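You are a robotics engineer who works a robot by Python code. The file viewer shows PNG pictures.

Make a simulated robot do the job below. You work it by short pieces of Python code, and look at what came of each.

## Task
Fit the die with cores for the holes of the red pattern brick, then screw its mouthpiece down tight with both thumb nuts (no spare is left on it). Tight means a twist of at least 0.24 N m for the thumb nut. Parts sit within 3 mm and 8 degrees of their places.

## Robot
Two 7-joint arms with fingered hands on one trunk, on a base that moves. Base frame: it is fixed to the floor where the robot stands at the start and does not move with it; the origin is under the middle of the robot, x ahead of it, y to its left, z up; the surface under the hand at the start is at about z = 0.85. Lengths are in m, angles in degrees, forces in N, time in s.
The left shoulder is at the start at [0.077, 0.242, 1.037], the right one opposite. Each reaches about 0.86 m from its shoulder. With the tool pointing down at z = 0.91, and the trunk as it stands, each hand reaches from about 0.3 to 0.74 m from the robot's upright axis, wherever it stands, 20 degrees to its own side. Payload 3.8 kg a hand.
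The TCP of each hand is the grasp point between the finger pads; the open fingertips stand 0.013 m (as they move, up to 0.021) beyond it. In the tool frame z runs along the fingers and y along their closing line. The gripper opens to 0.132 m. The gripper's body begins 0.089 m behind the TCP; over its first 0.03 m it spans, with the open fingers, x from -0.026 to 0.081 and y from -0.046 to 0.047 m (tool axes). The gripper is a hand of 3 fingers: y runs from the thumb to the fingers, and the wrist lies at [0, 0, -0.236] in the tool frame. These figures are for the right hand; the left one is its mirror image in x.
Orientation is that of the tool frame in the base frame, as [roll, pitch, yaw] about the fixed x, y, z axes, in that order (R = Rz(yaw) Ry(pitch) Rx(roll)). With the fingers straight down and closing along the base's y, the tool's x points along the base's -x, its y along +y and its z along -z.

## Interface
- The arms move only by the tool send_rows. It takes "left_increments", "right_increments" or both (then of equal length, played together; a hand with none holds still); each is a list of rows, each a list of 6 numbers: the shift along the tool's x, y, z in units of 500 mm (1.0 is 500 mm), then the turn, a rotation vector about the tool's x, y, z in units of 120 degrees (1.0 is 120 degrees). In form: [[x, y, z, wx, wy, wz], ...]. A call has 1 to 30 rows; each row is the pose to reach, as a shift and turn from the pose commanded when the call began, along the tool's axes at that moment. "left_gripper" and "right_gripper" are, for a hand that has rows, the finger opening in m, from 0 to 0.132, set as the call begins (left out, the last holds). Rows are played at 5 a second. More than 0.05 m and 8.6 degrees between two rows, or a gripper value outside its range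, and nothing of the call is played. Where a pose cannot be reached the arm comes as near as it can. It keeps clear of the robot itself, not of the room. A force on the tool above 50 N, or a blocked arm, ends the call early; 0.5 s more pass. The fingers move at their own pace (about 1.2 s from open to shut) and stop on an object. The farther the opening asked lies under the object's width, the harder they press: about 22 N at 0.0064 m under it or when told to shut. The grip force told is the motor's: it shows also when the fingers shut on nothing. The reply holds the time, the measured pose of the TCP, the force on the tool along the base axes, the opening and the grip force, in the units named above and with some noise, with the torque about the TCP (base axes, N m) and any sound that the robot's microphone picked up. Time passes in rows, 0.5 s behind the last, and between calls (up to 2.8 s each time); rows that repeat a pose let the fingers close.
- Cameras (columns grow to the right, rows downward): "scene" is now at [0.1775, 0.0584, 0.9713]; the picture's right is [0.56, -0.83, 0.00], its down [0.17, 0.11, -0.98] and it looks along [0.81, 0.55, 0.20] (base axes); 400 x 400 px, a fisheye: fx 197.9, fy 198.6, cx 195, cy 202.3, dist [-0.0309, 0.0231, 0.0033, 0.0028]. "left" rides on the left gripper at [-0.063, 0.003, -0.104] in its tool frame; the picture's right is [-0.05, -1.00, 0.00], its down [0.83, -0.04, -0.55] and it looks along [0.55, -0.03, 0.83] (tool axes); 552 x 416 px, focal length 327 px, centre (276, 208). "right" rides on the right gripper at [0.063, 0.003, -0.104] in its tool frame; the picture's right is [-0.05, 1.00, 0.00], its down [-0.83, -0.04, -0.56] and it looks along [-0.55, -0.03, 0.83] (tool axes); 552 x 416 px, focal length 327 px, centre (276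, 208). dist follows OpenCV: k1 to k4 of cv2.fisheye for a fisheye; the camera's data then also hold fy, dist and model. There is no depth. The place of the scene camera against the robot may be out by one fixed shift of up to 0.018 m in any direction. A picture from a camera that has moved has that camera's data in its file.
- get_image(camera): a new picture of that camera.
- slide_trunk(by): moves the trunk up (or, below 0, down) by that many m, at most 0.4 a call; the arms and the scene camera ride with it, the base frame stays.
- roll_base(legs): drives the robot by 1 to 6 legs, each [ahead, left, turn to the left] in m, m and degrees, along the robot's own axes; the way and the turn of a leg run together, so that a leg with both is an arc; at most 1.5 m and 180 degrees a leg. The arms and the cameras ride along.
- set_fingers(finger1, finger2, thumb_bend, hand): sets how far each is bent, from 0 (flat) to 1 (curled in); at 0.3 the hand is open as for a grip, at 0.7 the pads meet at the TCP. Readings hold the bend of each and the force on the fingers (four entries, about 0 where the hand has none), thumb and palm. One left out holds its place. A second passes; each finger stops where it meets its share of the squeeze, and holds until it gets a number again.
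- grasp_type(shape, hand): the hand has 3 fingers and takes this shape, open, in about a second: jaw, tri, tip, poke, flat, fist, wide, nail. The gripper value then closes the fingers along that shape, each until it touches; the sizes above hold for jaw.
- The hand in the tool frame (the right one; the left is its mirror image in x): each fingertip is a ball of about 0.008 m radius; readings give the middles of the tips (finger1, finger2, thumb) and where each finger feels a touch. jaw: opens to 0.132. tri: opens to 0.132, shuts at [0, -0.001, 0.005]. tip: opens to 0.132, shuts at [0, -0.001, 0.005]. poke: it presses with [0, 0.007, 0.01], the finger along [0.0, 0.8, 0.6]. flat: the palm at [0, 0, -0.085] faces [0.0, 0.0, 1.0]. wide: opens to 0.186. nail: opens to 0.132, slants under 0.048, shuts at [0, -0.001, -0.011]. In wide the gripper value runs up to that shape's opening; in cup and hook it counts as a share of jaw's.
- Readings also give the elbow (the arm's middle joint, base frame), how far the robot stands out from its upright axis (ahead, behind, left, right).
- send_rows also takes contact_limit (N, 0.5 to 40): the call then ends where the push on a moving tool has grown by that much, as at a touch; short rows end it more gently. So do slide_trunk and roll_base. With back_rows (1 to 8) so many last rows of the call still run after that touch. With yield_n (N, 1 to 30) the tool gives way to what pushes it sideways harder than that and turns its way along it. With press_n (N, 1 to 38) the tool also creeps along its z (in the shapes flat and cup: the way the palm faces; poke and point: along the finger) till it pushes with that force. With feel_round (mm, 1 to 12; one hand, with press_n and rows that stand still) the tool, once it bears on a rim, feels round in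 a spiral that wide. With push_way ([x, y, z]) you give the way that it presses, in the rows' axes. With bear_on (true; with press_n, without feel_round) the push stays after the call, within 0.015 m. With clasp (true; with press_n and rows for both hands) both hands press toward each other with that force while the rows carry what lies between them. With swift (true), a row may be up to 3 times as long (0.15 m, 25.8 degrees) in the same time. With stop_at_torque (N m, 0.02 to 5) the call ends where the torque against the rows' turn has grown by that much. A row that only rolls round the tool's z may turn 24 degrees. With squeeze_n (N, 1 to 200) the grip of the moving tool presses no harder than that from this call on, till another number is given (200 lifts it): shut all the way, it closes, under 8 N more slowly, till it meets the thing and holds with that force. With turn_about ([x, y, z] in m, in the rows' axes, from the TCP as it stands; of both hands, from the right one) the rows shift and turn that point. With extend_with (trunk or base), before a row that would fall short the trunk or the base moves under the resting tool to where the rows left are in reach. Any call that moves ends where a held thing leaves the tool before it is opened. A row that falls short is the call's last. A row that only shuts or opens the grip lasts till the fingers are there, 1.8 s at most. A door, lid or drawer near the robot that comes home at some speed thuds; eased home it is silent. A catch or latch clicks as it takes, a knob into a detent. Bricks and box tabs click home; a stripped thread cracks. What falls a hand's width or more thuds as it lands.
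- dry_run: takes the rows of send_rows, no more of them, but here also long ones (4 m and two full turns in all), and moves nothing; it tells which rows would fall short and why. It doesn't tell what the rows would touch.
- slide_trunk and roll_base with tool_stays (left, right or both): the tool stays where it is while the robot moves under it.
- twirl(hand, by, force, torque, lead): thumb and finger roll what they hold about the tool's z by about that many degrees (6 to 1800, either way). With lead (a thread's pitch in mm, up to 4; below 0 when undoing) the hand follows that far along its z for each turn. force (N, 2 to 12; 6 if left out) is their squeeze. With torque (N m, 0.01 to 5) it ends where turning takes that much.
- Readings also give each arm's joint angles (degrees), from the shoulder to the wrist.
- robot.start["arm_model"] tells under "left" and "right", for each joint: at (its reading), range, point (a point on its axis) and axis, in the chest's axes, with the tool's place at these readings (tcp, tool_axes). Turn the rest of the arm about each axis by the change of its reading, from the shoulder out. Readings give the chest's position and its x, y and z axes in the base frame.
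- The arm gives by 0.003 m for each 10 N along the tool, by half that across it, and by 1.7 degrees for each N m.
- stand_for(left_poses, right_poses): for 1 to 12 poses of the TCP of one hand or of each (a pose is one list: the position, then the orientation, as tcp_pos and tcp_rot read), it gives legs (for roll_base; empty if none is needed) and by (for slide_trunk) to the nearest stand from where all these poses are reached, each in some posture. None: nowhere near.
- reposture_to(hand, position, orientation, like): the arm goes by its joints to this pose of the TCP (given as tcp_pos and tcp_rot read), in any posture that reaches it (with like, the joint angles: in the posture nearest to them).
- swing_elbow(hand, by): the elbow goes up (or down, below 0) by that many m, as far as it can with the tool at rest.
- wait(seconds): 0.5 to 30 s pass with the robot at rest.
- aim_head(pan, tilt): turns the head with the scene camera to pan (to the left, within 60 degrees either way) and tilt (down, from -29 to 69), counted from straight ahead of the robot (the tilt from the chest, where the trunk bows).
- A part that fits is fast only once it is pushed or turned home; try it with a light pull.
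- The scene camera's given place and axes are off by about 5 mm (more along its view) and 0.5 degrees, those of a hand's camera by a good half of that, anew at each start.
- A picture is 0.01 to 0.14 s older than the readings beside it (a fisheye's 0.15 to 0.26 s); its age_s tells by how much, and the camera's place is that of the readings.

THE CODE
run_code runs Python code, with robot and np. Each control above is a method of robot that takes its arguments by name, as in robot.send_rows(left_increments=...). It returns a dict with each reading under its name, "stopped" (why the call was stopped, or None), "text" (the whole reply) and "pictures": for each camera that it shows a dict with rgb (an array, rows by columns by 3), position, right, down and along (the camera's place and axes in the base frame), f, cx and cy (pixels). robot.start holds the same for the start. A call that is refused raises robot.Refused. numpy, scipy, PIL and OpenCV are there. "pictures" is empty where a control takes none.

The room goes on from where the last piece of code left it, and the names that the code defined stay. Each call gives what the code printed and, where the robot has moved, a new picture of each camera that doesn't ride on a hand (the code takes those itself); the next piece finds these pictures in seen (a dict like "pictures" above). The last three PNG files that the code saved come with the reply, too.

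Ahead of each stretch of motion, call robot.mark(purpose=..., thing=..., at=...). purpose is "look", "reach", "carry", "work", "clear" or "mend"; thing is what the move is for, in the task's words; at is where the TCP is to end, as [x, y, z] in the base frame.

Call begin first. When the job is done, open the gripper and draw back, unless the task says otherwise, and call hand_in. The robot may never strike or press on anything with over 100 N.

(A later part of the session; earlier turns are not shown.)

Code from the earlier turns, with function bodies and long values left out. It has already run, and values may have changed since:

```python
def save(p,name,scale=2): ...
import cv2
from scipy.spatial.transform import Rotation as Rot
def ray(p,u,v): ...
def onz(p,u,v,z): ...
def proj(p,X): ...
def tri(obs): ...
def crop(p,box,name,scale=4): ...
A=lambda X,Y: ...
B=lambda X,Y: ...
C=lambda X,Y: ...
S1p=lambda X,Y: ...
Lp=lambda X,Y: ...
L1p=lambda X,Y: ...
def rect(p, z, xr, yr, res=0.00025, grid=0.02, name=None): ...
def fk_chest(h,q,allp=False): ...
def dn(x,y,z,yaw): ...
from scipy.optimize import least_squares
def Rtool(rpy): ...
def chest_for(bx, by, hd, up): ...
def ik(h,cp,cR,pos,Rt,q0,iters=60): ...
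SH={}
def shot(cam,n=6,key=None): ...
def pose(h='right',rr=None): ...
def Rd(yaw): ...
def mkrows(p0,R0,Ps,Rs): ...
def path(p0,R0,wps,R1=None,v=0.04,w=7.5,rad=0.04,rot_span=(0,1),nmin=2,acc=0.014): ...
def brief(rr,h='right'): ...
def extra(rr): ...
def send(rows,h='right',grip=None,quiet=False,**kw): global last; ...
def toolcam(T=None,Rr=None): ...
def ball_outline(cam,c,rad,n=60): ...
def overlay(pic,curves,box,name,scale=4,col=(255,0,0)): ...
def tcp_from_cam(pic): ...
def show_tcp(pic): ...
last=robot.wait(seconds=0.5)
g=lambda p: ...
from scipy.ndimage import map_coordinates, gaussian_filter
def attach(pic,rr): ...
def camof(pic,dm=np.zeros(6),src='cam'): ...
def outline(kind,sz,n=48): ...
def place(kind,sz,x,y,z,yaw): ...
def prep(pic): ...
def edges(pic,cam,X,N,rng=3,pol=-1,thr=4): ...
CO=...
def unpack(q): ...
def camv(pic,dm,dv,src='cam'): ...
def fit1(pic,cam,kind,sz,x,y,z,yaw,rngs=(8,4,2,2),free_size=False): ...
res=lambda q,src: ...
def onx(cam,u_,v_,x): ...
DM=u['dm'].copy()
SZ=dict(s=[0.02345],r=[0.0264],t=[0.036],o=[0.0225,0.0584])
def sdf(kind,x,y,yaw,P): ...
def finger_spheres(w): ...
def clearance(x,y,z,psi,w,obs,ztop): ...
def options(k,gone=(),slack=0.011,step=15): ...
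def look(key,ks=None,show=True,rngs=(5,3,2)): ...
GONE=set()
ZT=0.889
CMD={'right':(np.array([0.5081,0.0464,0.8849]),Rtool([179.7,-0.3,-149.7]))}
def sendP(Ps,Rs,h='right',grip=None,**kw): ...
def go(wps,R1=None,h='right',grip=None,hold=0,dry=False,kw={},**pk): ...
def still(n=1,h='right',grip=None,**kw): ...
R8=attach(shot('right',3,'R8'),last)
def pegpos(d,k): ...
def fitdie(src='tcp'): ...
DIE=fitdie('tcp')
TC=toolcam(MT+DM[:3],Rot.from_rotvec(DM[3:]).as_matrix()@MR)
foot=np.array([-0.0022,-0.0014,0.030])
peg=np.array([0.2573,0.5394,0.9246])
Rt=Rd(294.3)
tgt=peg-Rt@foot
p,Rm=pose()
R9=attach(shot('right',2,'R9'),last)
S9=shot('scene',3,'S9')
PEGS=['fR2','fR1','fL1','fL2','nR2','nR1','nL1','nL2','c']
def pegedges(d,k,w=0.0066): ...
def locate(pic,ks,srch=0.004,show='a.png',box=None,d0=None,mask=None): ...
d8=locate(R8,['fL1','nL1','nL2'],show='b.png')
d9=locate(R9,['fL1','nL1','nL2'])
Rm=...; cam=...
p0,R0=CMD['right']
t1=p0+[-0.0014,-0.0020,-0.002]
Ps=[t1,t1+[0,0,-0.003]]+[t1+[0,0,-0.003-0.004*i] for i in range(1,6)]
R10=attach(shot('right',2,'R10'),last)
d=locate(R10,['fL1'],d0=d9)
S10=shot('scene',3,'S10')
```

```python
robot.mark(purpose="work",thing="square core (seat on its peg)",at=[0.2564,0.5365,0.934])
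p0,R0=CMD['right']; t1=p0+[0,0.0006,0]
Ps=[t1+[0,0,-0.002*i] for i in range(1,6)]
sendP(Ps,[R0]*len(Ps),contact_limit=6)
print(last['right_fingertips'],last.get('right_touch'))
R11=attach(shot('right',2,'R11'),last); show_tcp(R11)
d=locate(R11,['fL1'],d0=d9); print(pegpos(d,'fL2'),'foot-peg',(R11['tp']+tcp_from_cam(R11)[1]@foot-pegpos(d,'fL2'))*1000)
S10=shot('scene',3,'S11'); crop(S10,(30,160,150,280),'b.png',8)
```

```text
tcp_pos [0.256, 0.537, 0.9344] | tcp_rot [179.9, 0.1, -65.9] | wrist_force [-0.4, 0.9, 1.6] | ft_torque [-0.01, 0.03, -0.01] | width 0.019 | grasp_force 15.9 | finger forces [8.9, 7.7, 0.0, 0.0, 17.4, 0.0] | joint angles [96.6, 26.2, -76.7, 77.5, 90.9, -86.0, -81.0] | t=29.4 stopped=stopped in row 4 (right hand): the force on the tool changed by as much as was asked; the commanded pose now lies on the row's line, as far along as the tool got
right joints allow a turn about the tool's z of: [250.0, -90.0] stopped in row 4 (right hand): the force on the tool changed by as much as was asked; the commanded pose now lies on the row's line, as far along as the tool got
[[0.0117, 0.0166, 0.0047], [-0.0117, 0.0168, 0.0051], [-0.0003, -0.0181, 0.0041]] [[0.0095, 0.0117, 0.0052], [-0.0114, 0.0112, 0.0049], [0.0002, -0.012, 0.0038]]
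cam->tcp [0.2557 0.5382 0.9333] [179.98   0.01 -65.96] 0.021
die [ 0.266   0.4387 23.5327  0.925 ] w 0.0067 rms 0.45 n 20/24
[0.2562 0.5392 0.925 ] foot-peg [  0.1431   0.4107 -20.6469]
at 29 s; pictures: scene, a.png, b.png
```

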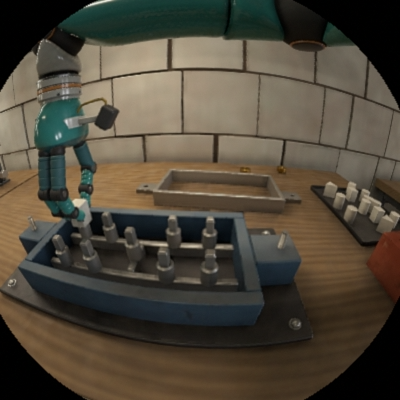

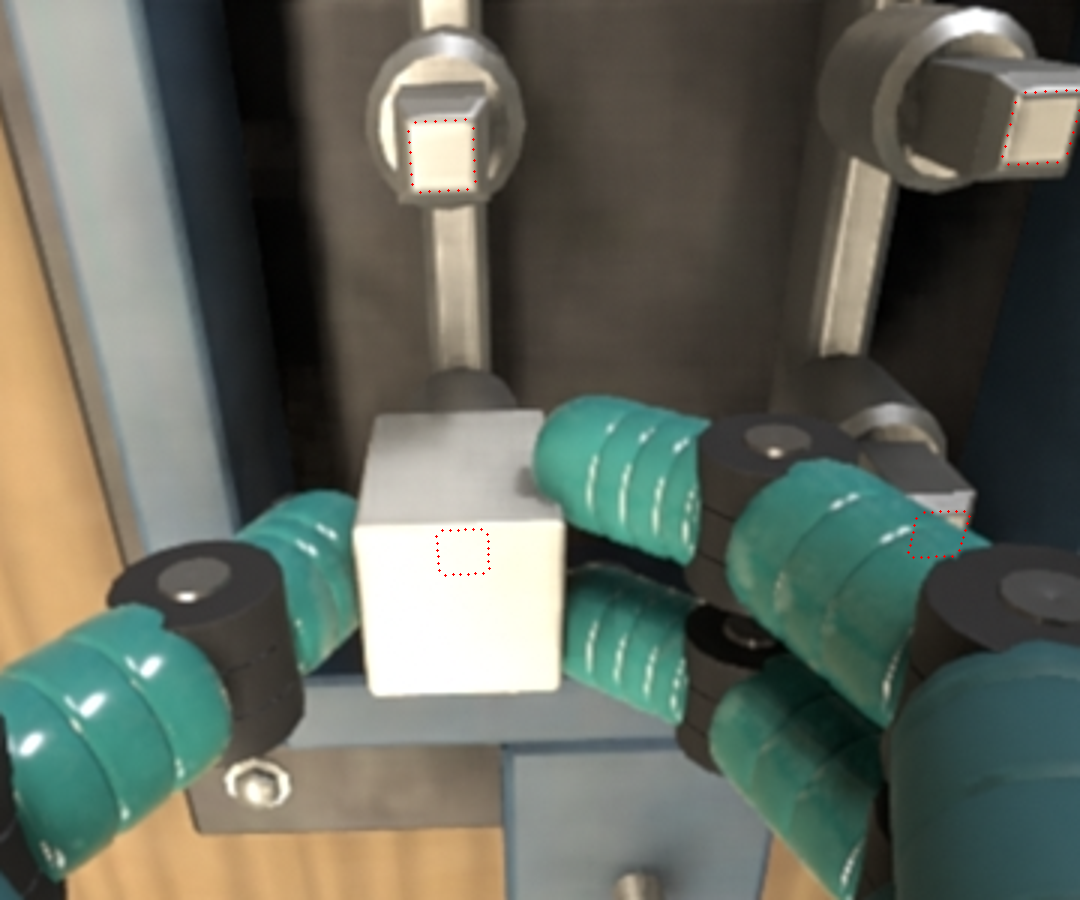

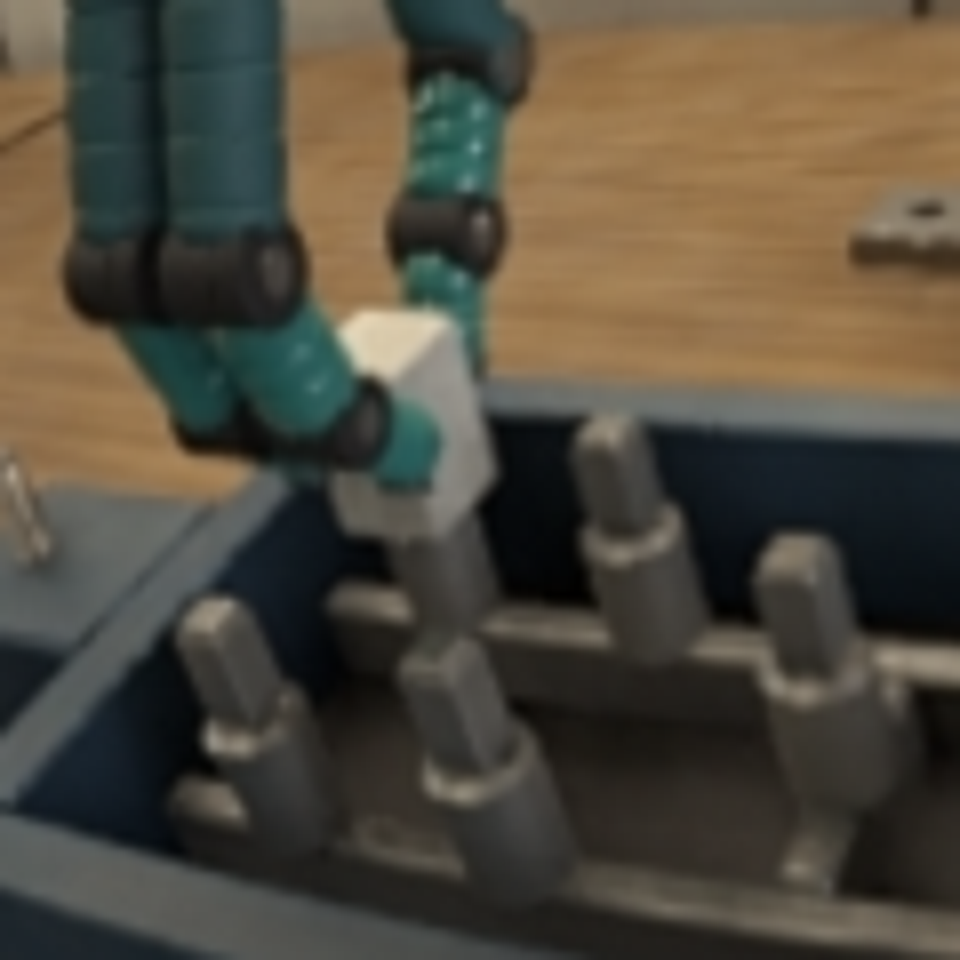

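```python
SEAT={'fL2':'s'}
DIE[:2]=[0.266,0.4388]; DIE[2]=23.45; DIE[6]=0.925
def release_to(k,psi,w,zh=0.925,name='core'):
    kind,x,y,yaw=CO[k]; p0,R0=CMD['right']
    robot.mark(purpose="clear",thing="seated core",at=[float(p0[0]),float(p0[1]),0.985])
    still(1,grip=w,quiet=True)
    robot.mark(purpose="reach",thing=name,at=[float(x),float(y),0.885])
    wp=[[p0[0],p0[1],1.005],[x-0.02,y+0.04,0.985],[x,y,zh]]
    return go(wp,Rd(psi),rad=0.05,rot_span=(0.1,0.92))
release_to('r3',270,0.037,name='round core')
o=look('R12'); show_tcp(SH['R12']); print(CMD['right'][0])
```

```text
tcp_pos [0.5946, -0.0388, 0.9227] | tcp_rot [-180.0, 0.1, -89.7] | wrist_force [0.3, -0.8, 0.3] | ft_torque [-0.03, 0.01, -0.01] | width 0.0361 | grasp_force 0.1 | finger forces [0.0, 0.0, 0.1, 0.0, 0.0, 0.0] | joint angles [66.6, 125.4, -91.4, 109.3, 109.2, -57.1, -135.0] | t=35.4 stopped=None
right joints allow a turn about the tool's z of: [310.0, -40.0]
sq2 [ 0.5982  0.0133 15.2391] d mm [1.8 0.4] rms 0.11 n 48
sq3 [ 0.6974  0.0656 15.1677] d mm [1.5 0.8] rms 0.07 n 24
r1 [0.5573 0.1068 0.    ] d mm [1.6 0. ] rms 0.11 n 48
r2 [ 0.6226  0.1234 -0.    ] d mm [1.8 0.2] rms 0.27 n 47
r3 [ 0.5941 -0.0377 -0.    ] d mm [1.8 0.1] rms 0.41 n 43
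r4 [0.6311 0.043  0.    ] d mm [1.8 0.3] rms 0.21 n 48
r5 [ 0.7139  0.0141 -0.    ] d mm [1.7 0.1] rms 0.63 n 16
slot [ 0.6538  0.0147 51.1688] d mm [0.8 0.4] rms 0.14 n 22
tr1 [  0.552    0.0083 -76.435 ] d mm [1.3 1. ] rms 0.12 n 19
tr2 [  0.6918   0.1408 180.4165] d mm [1.4 0.7] rms 0.28 n 48
cam->tcp [ 0.5938 -0.0385  0.9224] [-179.9     0.01  -89.8 ] 0.042
[ 0.5923 -0.0378  0.925 ]
at 35 s; pictures: scene, a.png
```

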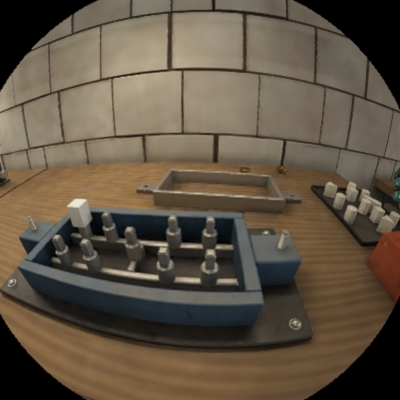

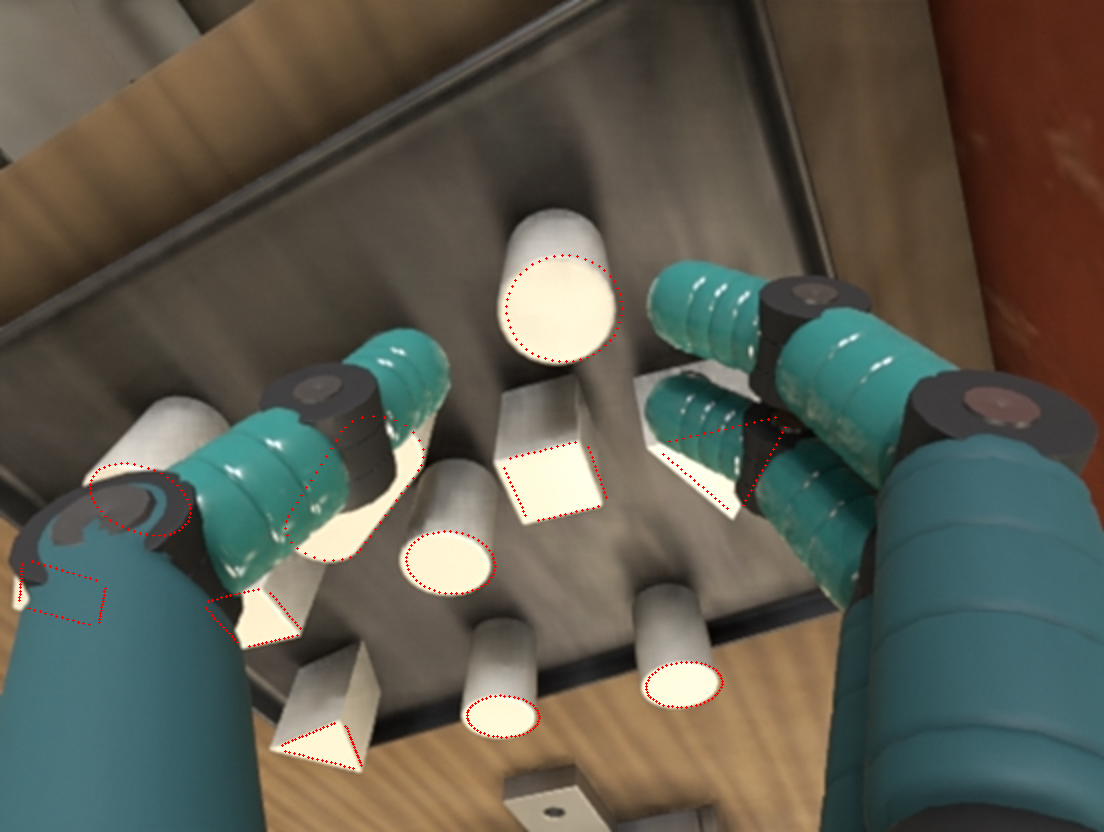

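```python
BIAS=np.array([-0.0005,-0.0008,0])
def pick(k,o,key,psi=None,sq=16,depth=0.005):
    x,y,yaw=o[k][0][:3]; p,Rm=pose(); p0,R0=CMD['right']
    want=np.array([x,y,ZT-depth])-Rm@BIAS
    cur=Rot.from_matrix(Rm).as_euler('xyz',degrees=True)[2]
    if CO[k][0]!='r': psi=cur+((yaw-cur+45)%90-45)
    elif psi is None: psi=cur
    # orientation: correct half of the read tilt
    Rt=Rd(psi); Rcmd=R0@Rot.from_rotvec(0.6*Rot.from_matrix(Rm.T@Rt).as_rotvec()).as_matrix()
    t=p0+(want-p)
    go([np.r_[t[:2],p0[2]-0.012],t],Rcmd,v=0.015,rad=0.01,rot_span=(0,0.5),kw=dict(contact_limit=5))
    if last['stopped']: return False
    CO[k][1:3]=[x,y]
    o2=look(key,[k],rngs=(6,3,2)); p,Rm=pose()
    if k not in o2: print('not found'); return False
    rel=Rm.T@(np.r_[o2[k][0][:2],ZT]-p); print('rel',rel*1000)
    if np.abs(rel[:2]-BIAS[:2]).max()>0.0028 or o2[k][2][2].sum()<20: print('off'); return False
    still(1,grip=0.0,squeeze_n=sq); print(last['right_fingertips'],last.get('right_touch'))
    global GRAB; GRAB=dict(k=k,p=pose()[0],R=pose()[1]); GONE.add(k)
    pic=attach(shot('right',2,key+'g'),last); crop(pic,(176,100,376,260),'b.png',4)
    return True
print(pick('r3',o,'R13'))
```

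```text
tcp_pos [0.5916, -0.0385, 0.8868] | tcp_rot [-180.0, 0.0, -89.7] | wrist_force [-0.2, -1.0, -0.4] | ft_torque [-0.01, -0.01, 0.02] | width 0.0361 | grasp_force 0.0 | finger forces [0.0, 0.0, 0.1, 0.0, 0.1, 0.0] | joint angles [64.0, 122.0, -94.5, 109.2, 107.2, -50.9, -133.3] | t=37.4 stopped=None
right joints allow a turn about the tool's z of: [300.0, -40.0]
r3 [ 0.594  -0.0377 -0.    ] d mm [-0. -0.] rms 0.36 n 48
rel [-0.7514 -2.4342 -2.2   ]
tcp_pos [0.5918, -0.0384, 0.8868] | tcp_rot [-180.0, 0.0, -89.7] | wrist_force [0.3, -0.6, 0.0] | ft_torque [0.0, -0.01, 0.04] | width 0.0187 | grasp_force 11.5 | finger forces [4.5, 6.2, 0.1, 0.0, 10.7, 0.0] | joint angles [64.1, 122.0, -94.5, 109.2, 107.2, -50.9, -133.3] | t=38.7 stopped=None
right joints allow a turn about the tool's z of: [300.0, -40.0]
[[0.012, 0.0161, 0.005], [-0.0121, 0.0185, 0.0064], [0.0004, -0.0169, 0.0038]] [[0.007, 0.0123, 0.0047], [-0.0099, 0.0141, 0.0053], [-0.0015, -0.0115, 0.0034]]
True
at 39 s; pictures: scene, a.png, b.png
```

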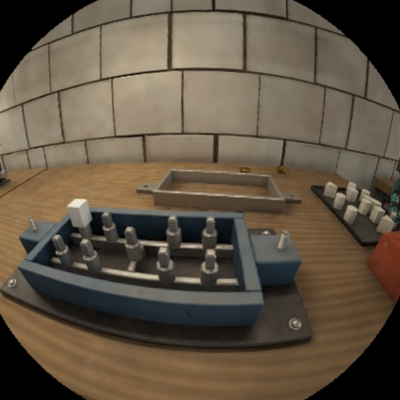

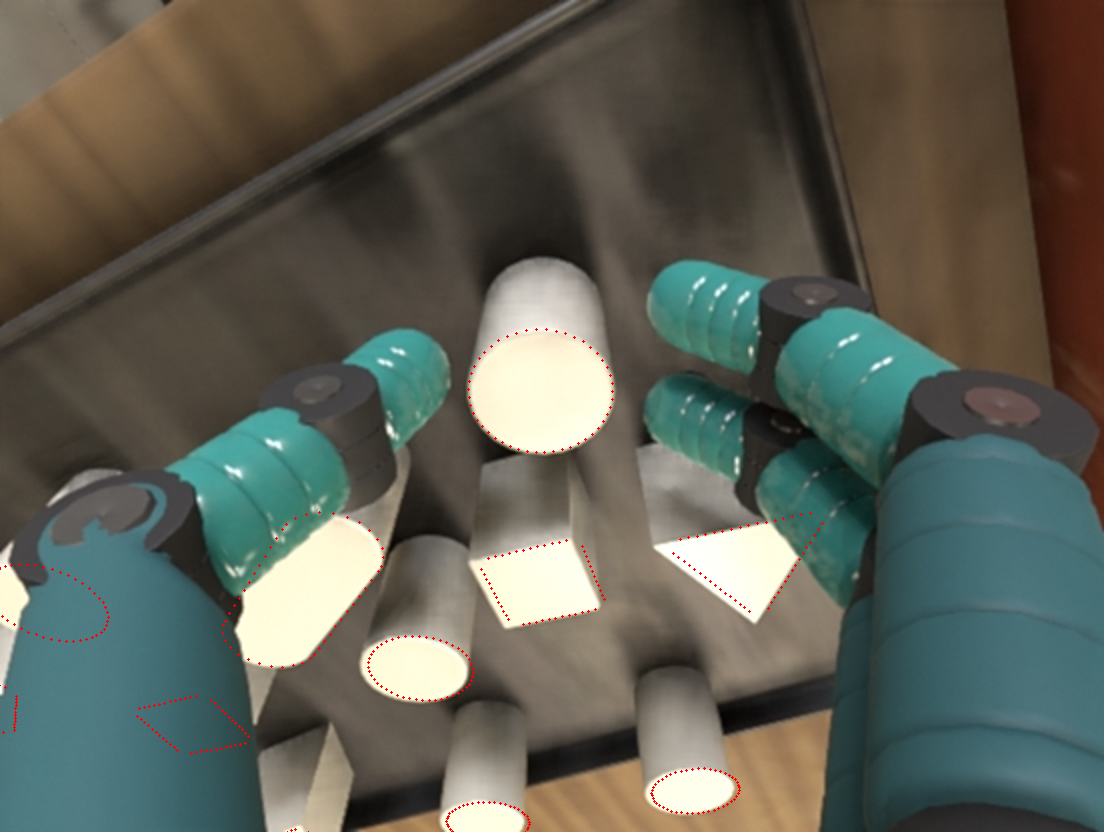

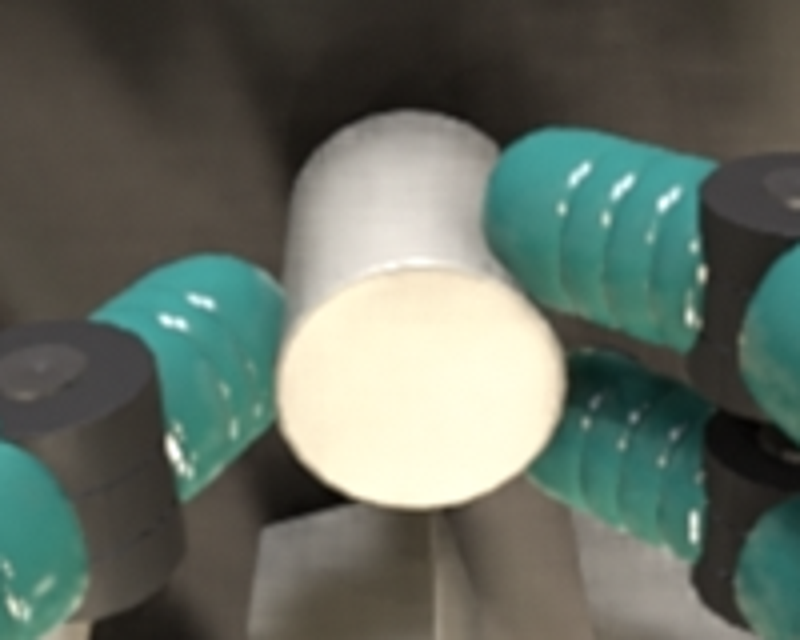

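```python
def carry_to(peg,psi,name,zh=1.0):
    t=pegpos(DIE,peg); p0=CMD['right'][0]
    robot.mark(purpose="carry",thing=name,at=[float(t[0]),float(t[1]),0.935])
    d=(p0[:2]-t[:2]); d/=np.linalg.norm(d)
    wp=[[p0[0],p0[1],0.985],[t[0]+0.08*d[0],t[1]+0.08*d[1],zh+0.015],[t[0],t[1],zh]]
    return go(wp,Rd(psi),rad=0.06,rot_span=(0.1,0.92))
carry_to('fR1',293.5,'round core'); print(last['right_fingertips'],last.get('right_touch'))
R14=attach(shot('right',3,'R14'),last); show_tcp(R14)
d=locate(R14,['fR2','nR2','nR1']); crop(R14,(225,105,345,265),'b.png',8)
```

```text
tcp_pos [0.3158, 0.4068, 1.0021] | tcp_rot [179.8, 0.1, -66.4] | wrist_force [0.7, 0.0, 0.3] | ft_torque [-0.02, 0.0, 0.0] | width 0.0175 | grasp_force 16.0 | finger forces [5.9, 9.9, 0.0, 0.0, 14.6, 0.1] | joint angles [94.3, 52.4, -69.1, 109.1, 96.6, -91.9, -74.1] | t=42.7 stopped=None
right joints allow a turn about the tool's z of: [250.0, -90.0]
[[0.0127, 0.0152, 0.0044], [-0.0121, 0.0191, 0.0047], [0.0004, -0.0169, 0.0038]] [[0.0074, 0.0125, 0.005], [-0.0091, 0.0138, 0.005], [-0.001, -0.0105, 0.0042]]
cam->tcp [0.3155 0.4072 1.0002] [179.99   0.01 -66.56] 0.026
die [ 0.2668  0.4386 23.3004  0.9252] w 0.0075 rms 0.50 n 69/72
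at 43 s; pictures: scene, a.png, b.png
```

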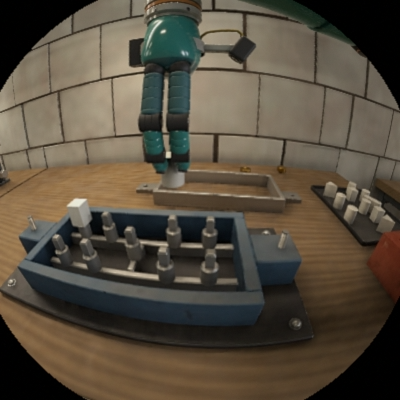

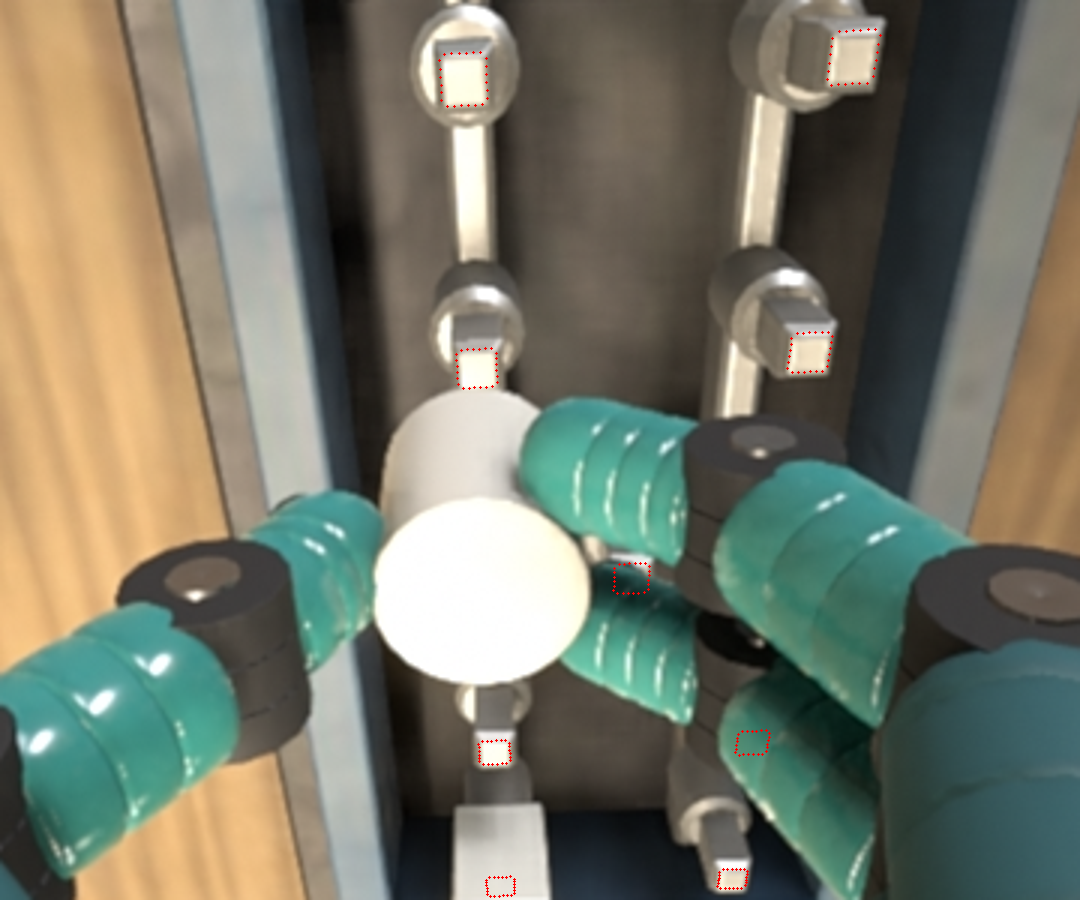

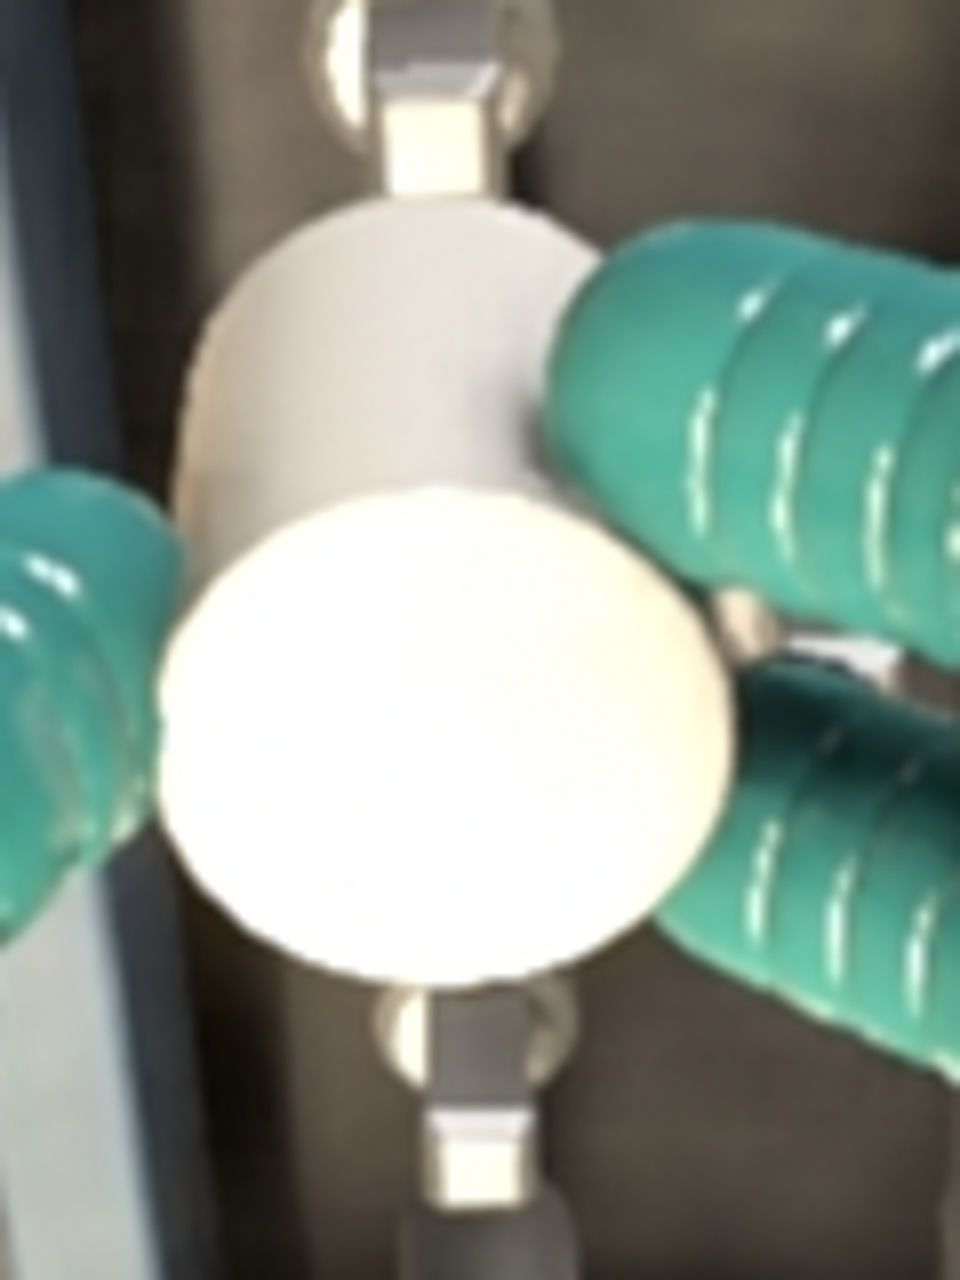

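```python
HC=0.035
def inhand(pic,kind,ztop,show='b.png',init=(0,0,0)):
    sz=np.array(SZ[kind])+0.0003; prep(pic)
    def model(q):
        Xt,Nt=place(kind,sz,q[0],q[1],ztop,q[4]); Xb,Nb=place(kind,sz,q[2],q[3],ztop+HC,q[4])
        return Xt,Nt,Xb,Nb
    # coarse search of the top, then of the foot
    def score(X,N):
        a=proj(TC,X-N*0.0005)-0.5; b=proj(TC,X+N*0.0005)-0.5
        v=map_coordinates(pic['g'],[a[:,1],a[:,0]],order=1)-map_coordinates(pic['g'],[b[:,1],b[:,0]],order=1); return np.sum(np.sign(v)*np.sqrt(np.abs(v)))
    g=np.arange(-0.006,0.00601,0.0004)
    _,x,y=max((score(*place(kind,sz,init[0]+dx,init[1]+dy,ztop,init[2])),init[0]+dx,init[1]+dy) for dx in g for dy in g)
    vis=model([0,0,0,0,0])[3][:,0]>0.3
    g=np.arange(-0.004,0.00401,0.0004)
    def sb(dx,dy):
        X,N=place(kind,sz,x+dx,y+dy,ztop+HC,init[2]); return score(X[vis],N[vis])-abs(dy)*(500 if kind!='s' else 1e5)
    _,xb,yb=max((sb(dx,dy),x+dx,y+dy) for dx in g for dy in g)
    q=np.array([x,y,xb,yb,init[2]])
    teal=pic['teal']; f_=pic['rgb'].astype(float); pic['teal']=cv2.dilate(((f_[...,1]-f_[...,0])>18).astype(np.uint8),np.ones((2,2),np.uint8))
    for rg in (3,2,1.5):
        Xt,Nt,Xb,Nb=model(q); Et,nt,okt=edges(pic,TC,Xt,Nt,rg); Eb,nb,okb=edges(pic,TC,Xb[vis],Nb[vis],rg)
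        side=None
        if kind=='s':   # the near face's left edge gives the foot's y
            def sideP(q):
                c,s=np.cos(np.radians(q[4])),np.sin(np.radians(q[4])); o_=np.array([c+s,s-c])*sz[0]/2; t=np.linspace(0.55,0.95,10)[:,None]
                return np.c_[(q[:2]+o_)*(1-t)+(q[2:4]+o_)*t,ztop+HC*t]
            uv=proj(TC,sideP(q)); ss=np.arange(-3.5,3.51,0.25)
            G=map_coordinates(pic['g'],[np.repeat(uv[:,1:2]-0.5,len(ss),1),uv[:,0:1]+ss-0.5],order=3); Dg=G[:,4:]-G[:,:-4]; side=uv[:,0]+ss[2:-2][Dg.argmax(1)]
        def f(q):
            Xt,Nt,Xb,Nb=model(q)
            return np.r_[np.sum((proj(TC,Xt)-Et)*nt,1)[okt],np.sum((proj(TC,Xb[vis])-Eb)*nb,1)[okb],(proj(TC,sideP(q))[:,0]-side) if side is not None else [],(q[4]-init[2])*(100 if kind=='r' else 0.01),(q[3]-q[1])*100]
        o=least_squares(f,q,loss='soft_l1',f_scale=0.3,x_scale=[1e-3]*4+[3]); q=o.x
    pic['teal']=teal
    Xt,Nt,Xb,Nb=model(q)
    if show: overlay(pic,[proj(TC,Xt),proj(TC,Xb[vis])],(205,70,345,290),show,5)
    print('top',q[:2]*1000,'foot',q[2:4]*1000,'yaw %.1f rms %.2f n %d %d'%(q[4],np.sqrt(np.mean(o.fun**2)),okt.sum(),okb.sum()))
    return np.array([q[2],q[3],ztop+HC]),q
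inhand(R8,'s',0.8835-ZT,show='a.png')
foot,q=inhand(R14,'r',GRAB['p'][2]-ZT)
print('foot-peg',(R14['tp']+tcp_from_cam(R14)[1]@foot-pegpos(d,'fR1'))*1000, 'err',R14['tp']-CMD['right'][0])
```

```text
top [-0.8997 -0.8388] foot [-1.8138 -1.7268] yaw 1.0 rms 0.50 n 41 9
top [-1.7323  1.0581] foot [-1.2686  0.7436] yaw -0.0 rms 0.34 n 41 14
foot-peg [ 0.2144  0.7909 44.0536] err [ 0.0021 -0.0004  0.0021]
at 43 s; pictures: a.png, b.png
```

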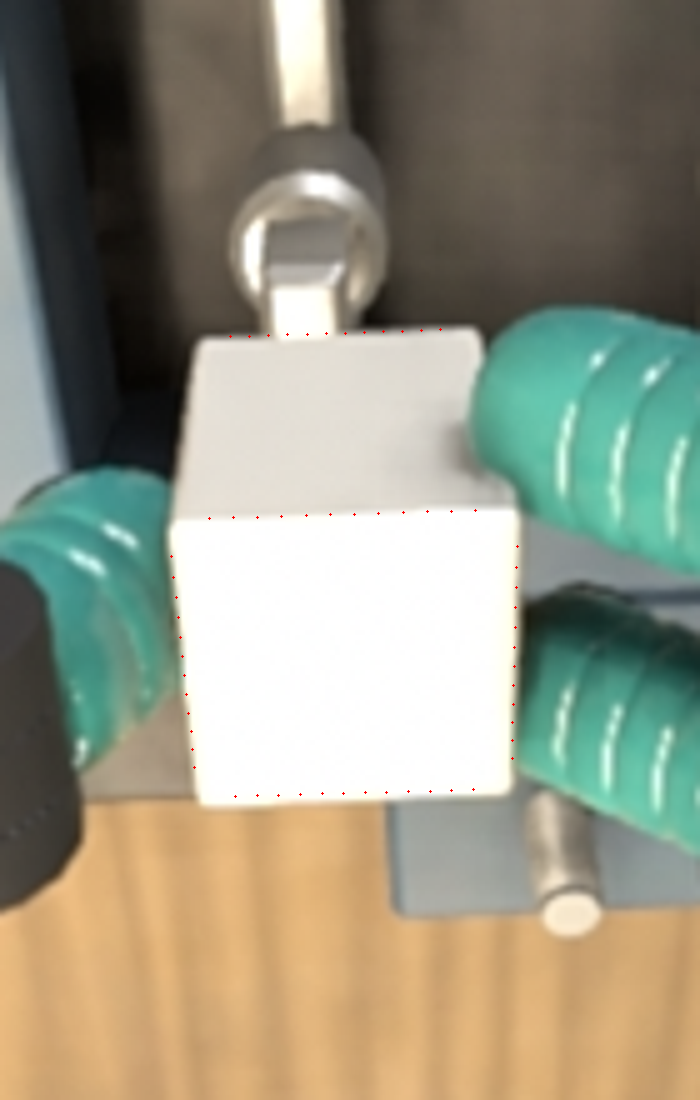

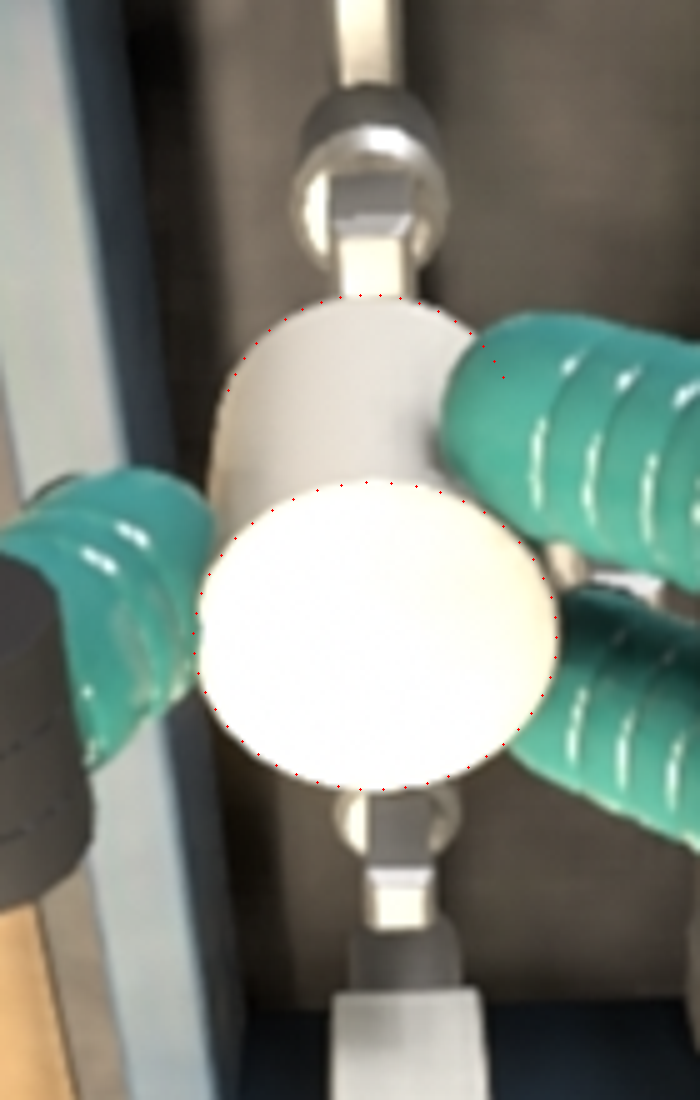

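```python
def offs(pic,d,peg): return pic['tp']+tcp_from_cam(pic)[1]@foot-pegpos(d,peg)
def approach(pic,d,peg,dyaw=0,gap=0.006):
    e=offs(pic,d,peg); p0,R0=CMD['right']; err=pic['tp']-p0
    R1=Rot.from_euler('z',dyaw,degrees=True).as_matrix()@R0
    t=p0-e+[0,0,gap]+0.4*err+(R0-R1)@foot
    return go([t+[0,0,0.015],t],R1,v=0.02,rad=0.012,acc=0.008,rot_span=(0,0.7))
def insert(e,lim=5,depth=0.026):
    p0,R0=CMD['right']; t1=p0-[e[0],e[1],0]; z0=p0[2]-e[2]
    zs=[z0+max(e[2]-0.002,0.003),z0+0.001]+list(z0-np.arange(0.002,depth+0.0001,0.004))
    Ps=[np.r_[t1[:2],z] for z in zs]
    return sendP(Ps,[R0]*len(Ps),contact_limit=lim)
approach(R14,d,'fR1')
R15=attach(shot('right',2,'R15'),last); d=locate(R15,['fR2','nR2','nR1']); e=offs(R15,d,'fR1'); print('foot-peg',e*1000)
if np.hypot(*e[:2])<0.004:
    robot.mark(purpose="work",thing="round core (onto its peg)",at=[float(x) for x in pegpos(DIE,'fR1')+[0,0,0.012]])
    insert(e)
    R16=attach(shot('right',2,'R16'),last); d=locate(R16,['fR2'],show='b.png'); print('foot-peg',offs(R16,d,'fR1')*1000)
    S_=shot('scene',3); crop(S_,(115,160,235,280),'c.png',8)
```

```text
tcp_pos [0.3149, 0.4063, 0.9651] | tcp_rot [179.8, 0.1, -66.4] | wrist_force [-0.1, -1.0, -0.6] | ft_torque [-0.04, -0.01, 0.01] | width 0.0175 | grasp_force 15.5 | finger forces [6.0, 9.9, 0.0, 0.0, 14.7, 0.0] | joint angles [91.4, 51.6, -72.2, 109.9, 92.7, -88.2, -73.7] | t=43.9 stopped=None
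right joints allow a turn about the tool's z of: [240.0, -90.0]
die [ 0.2665  0.4395 23.2168  0.9256] w 0.0071 rms 0.46 n 60/72
foot-peg [-0.3941 -0.4835  6.7284]
tcp_pos [0.3151, 0.4069, 0.9377] | tcp_rot [179.9, 0.1, -66.4] | wrist_force [0.2, 0.3, 0.0] | ft_torque [0.02, -0.04, 0.03] | width 0.0174 | grasp_force 16.3 | finger forces [6.4, 11.1, 0.0, 0.1, 15.8, 0.0] | joint angles [88.8, 50.7, -73.5, 109.8, 89.5, -86.3, -73.6] | t=46.4 stopped=stopped in row 9 (right hand): the force on the tool changed by as much as was asked; the commanded pose now lies on the row's line, as far along as the tool got
right joints allow a turn about the tool's z of: [240.0, -90.0] stopped in row 9 (right hand): the force on the tool changed by as much as was asked; the commanded pose now lies on the row's line, as far along as the tool got
die [ 0.2658  0.4392 23.4534  0.925 ] w 0.0071 rms 0.60 n 23/24
foot-peg [  0.4389   0.241  -20.0987]
at 46 s; pictures: scene, a.png, b.png, c.png
```

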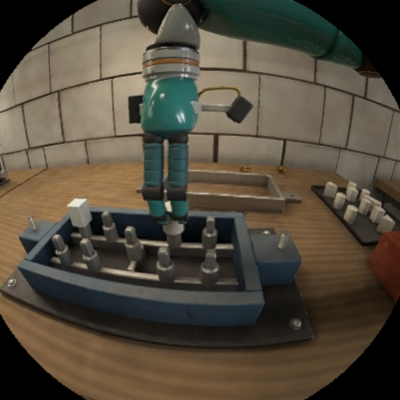

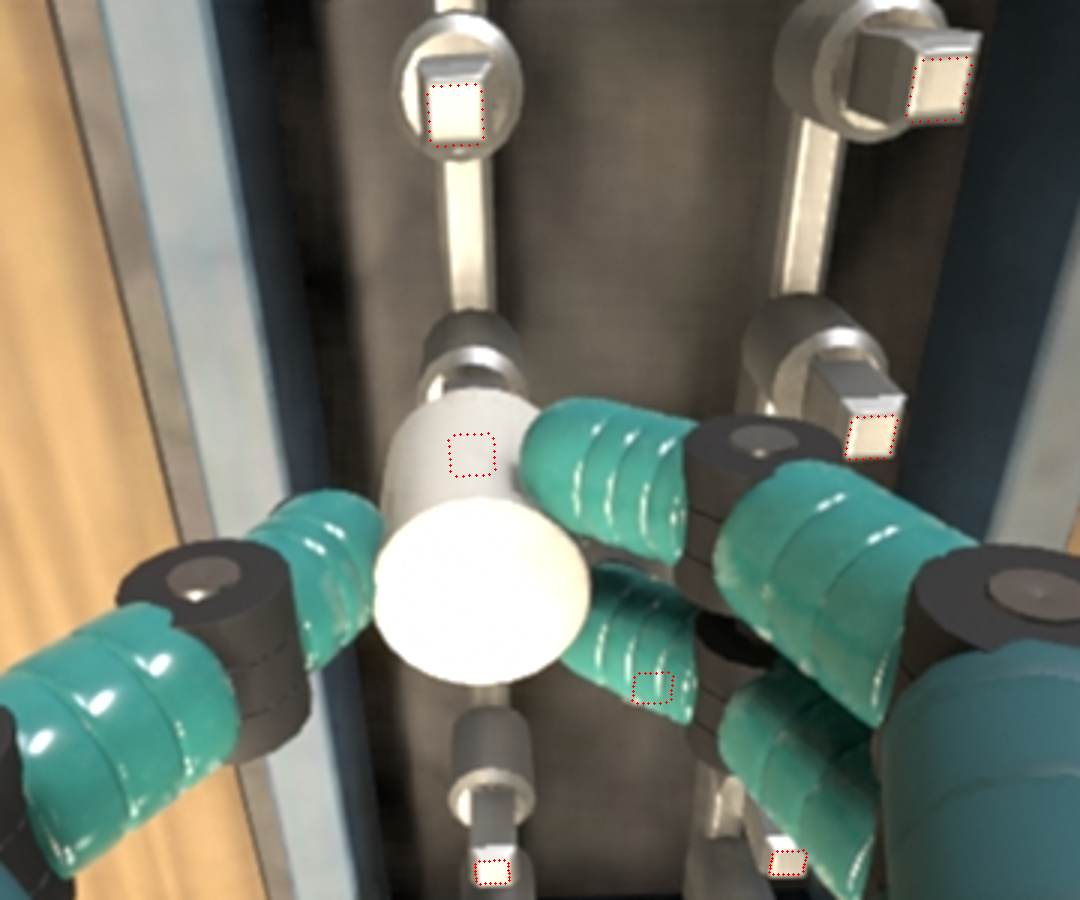

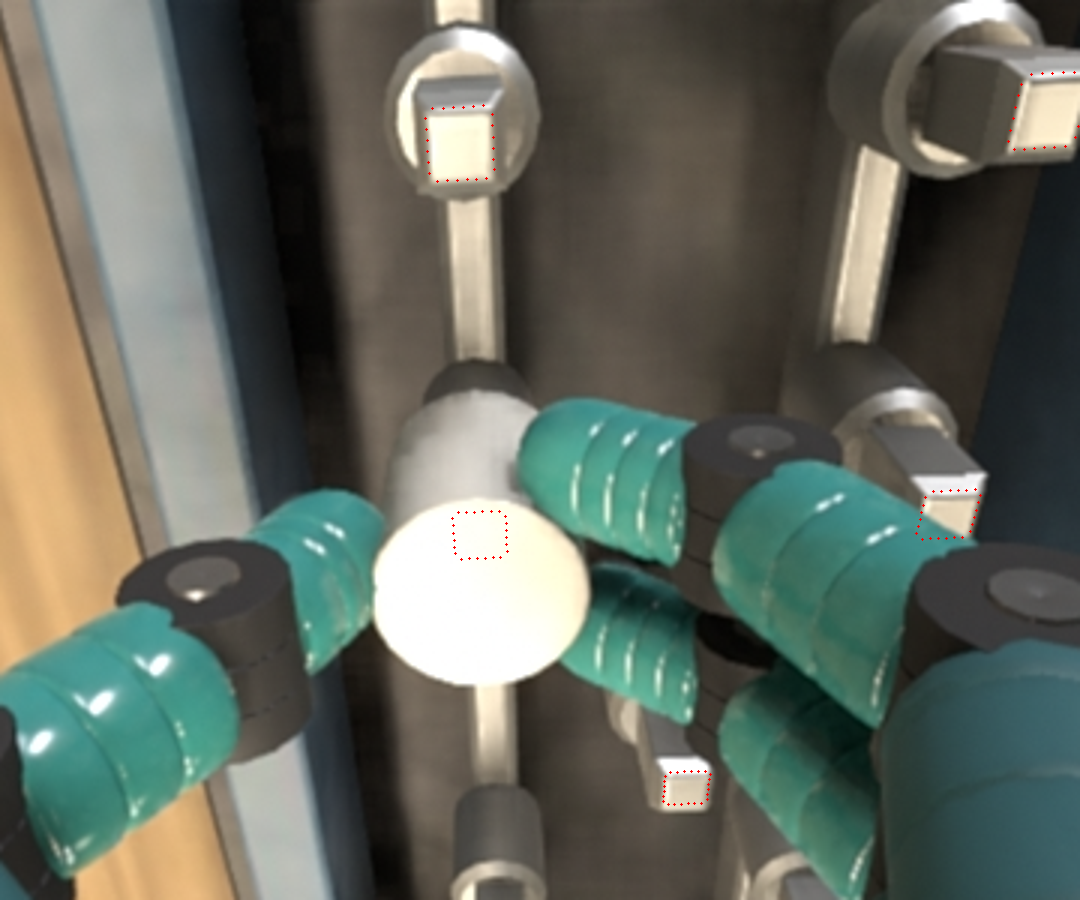

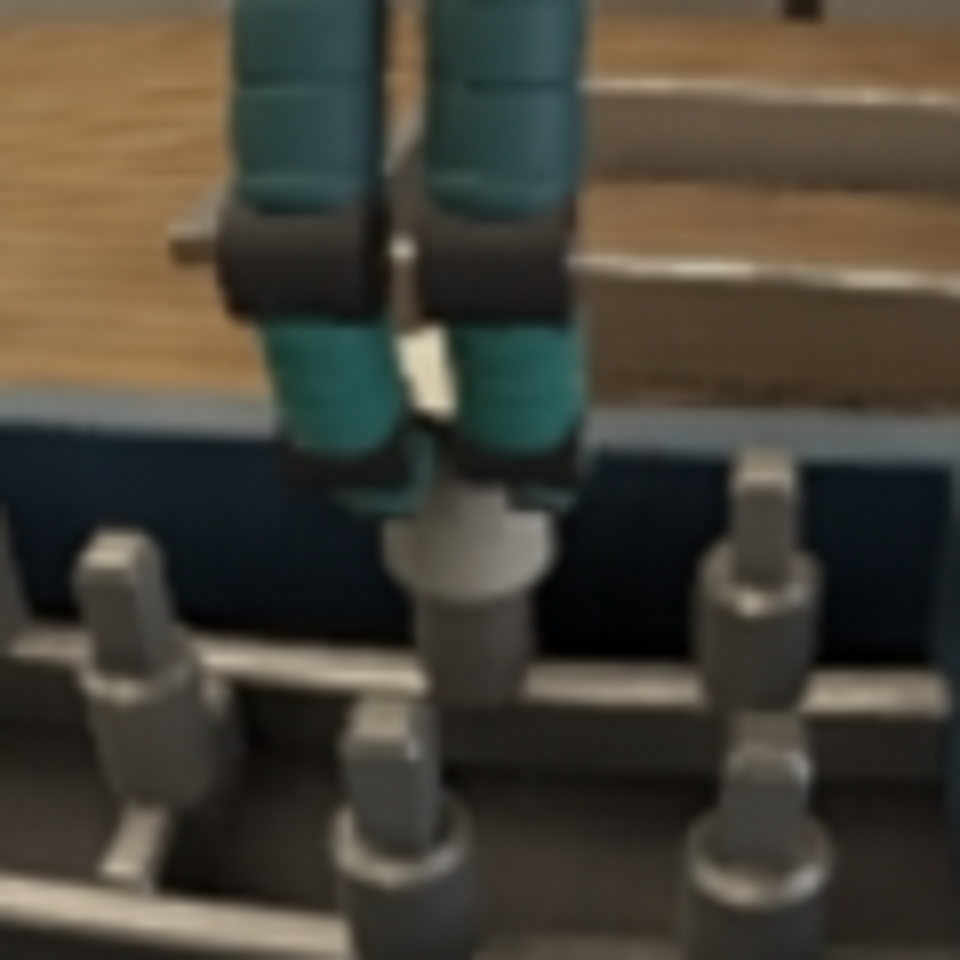

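```python
SEAT['fR1']='r'
def die_obs(seat): return {k:[v,*pegpos(DIE,k)[:2],DIE[2]] for k,v in seat.items()}
full=dict(fR2='s',fL2='s',nR2='s',nL2='s',fR1='r',fL1='r',nR1='r',nL1='r',c='o')
for k in PEGS:
    obs=die_obs({n:v for n,v in full.items() if n!=k}); t=pegpos(DIE,k)
    print(k,[(psi,)+clearance(t[0],t[1],0.935,psi,SZ[full[k]][0]+0.009,obs,0.94) for psi in ([293.4,113.4] if k!='c' else [203.4])])
t=pegpos(DIE,'c'); print(clearance(t[0],t[1],0.935,203.4,0.032,die_obs(dict(fR1='r',nR1='r',fL2='s',nL2='s')),0.94))
release_to('sq2',195,0.034,name='square core')
o=look('R17',['sq2','r4','slot','tr1']); print('err',pose()[0]-CMD['right'][0])
```

```text
fR2 [(293.4, np.float64(2.0), 'nR2'), (113.4, np.float64(2.1), 'nR2')]
fR1 [(293.4, np.float64(2.3), 'nR1'), (113.4, np.float64(-0.4), 'nR1')]
fL1 [(293.4, np.float64(2.3), 'nL1'), (113.4, np.float64(-0.4), 'nL1')]
fL2 [(293.4, np.float64(2.0), 'nL2'), (113.4, np.float64(2.1), 'nL2')]
nR2 [(293.4, np.float64(2.1), 'fR2'), (113.4, np.float64(2.0), 'fR2')]
nR1 [(293.4, np.float64(-0.4), 'fR1'), (113.4, np.float64(2.3), 'fR1')]
nL1 [(293.4, np.float64(-0.4), 'fL1'), (113.4, np.float64(2.3), 'fL1')]
nL2 [(293.4, np.float64(2.1), 'fL2'), (113.4, np.float64(2.0), 'fL2')]
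c [(203.4, np.float64(-0.3), 'fL1')]
(np.float64(9.9), 'nR1')
tcp_pos [0.5951, 0.0111, 0.9244] | tcp_rot [-179.6, 0.2, -164.8] | wrist_force [-0.4, -0.3, 0.3] | ft_torque [0.02, -0.03, -0.02] | width 0.0344 | grasp_force 0.0 | finger forces [0.1, 0.1, 0.1, 0.1, 0.1, 0.0] | joint angles [65.7, 119.9, -85.2, 110.0, 106.1, -60.2, -50.9] | t=51.8 stopped=None
right joints allow a turn about the tool's z of: [220.0, -120.0]
sq2 [ 0.5952  0.0131 15.1937] d mm [-1.3  0.2] rms 0.52 n 48
r4 [ 0.6282  0.0427 -0.    ] d mm [-1.2  0.1] rms 0.33 n 27
slot [ 0.6506  0.0143 51.441 ] d mm [-2.4 -0. ] rms 0.29 n 45
tr1 [  0.549    0.0076 -75.9968] d mm [-1.7  0.3] rms 0.68 n 39
err [-0.0013 -0.0019 -0.0006]
at 52 s; pictures: scene, a.png
```

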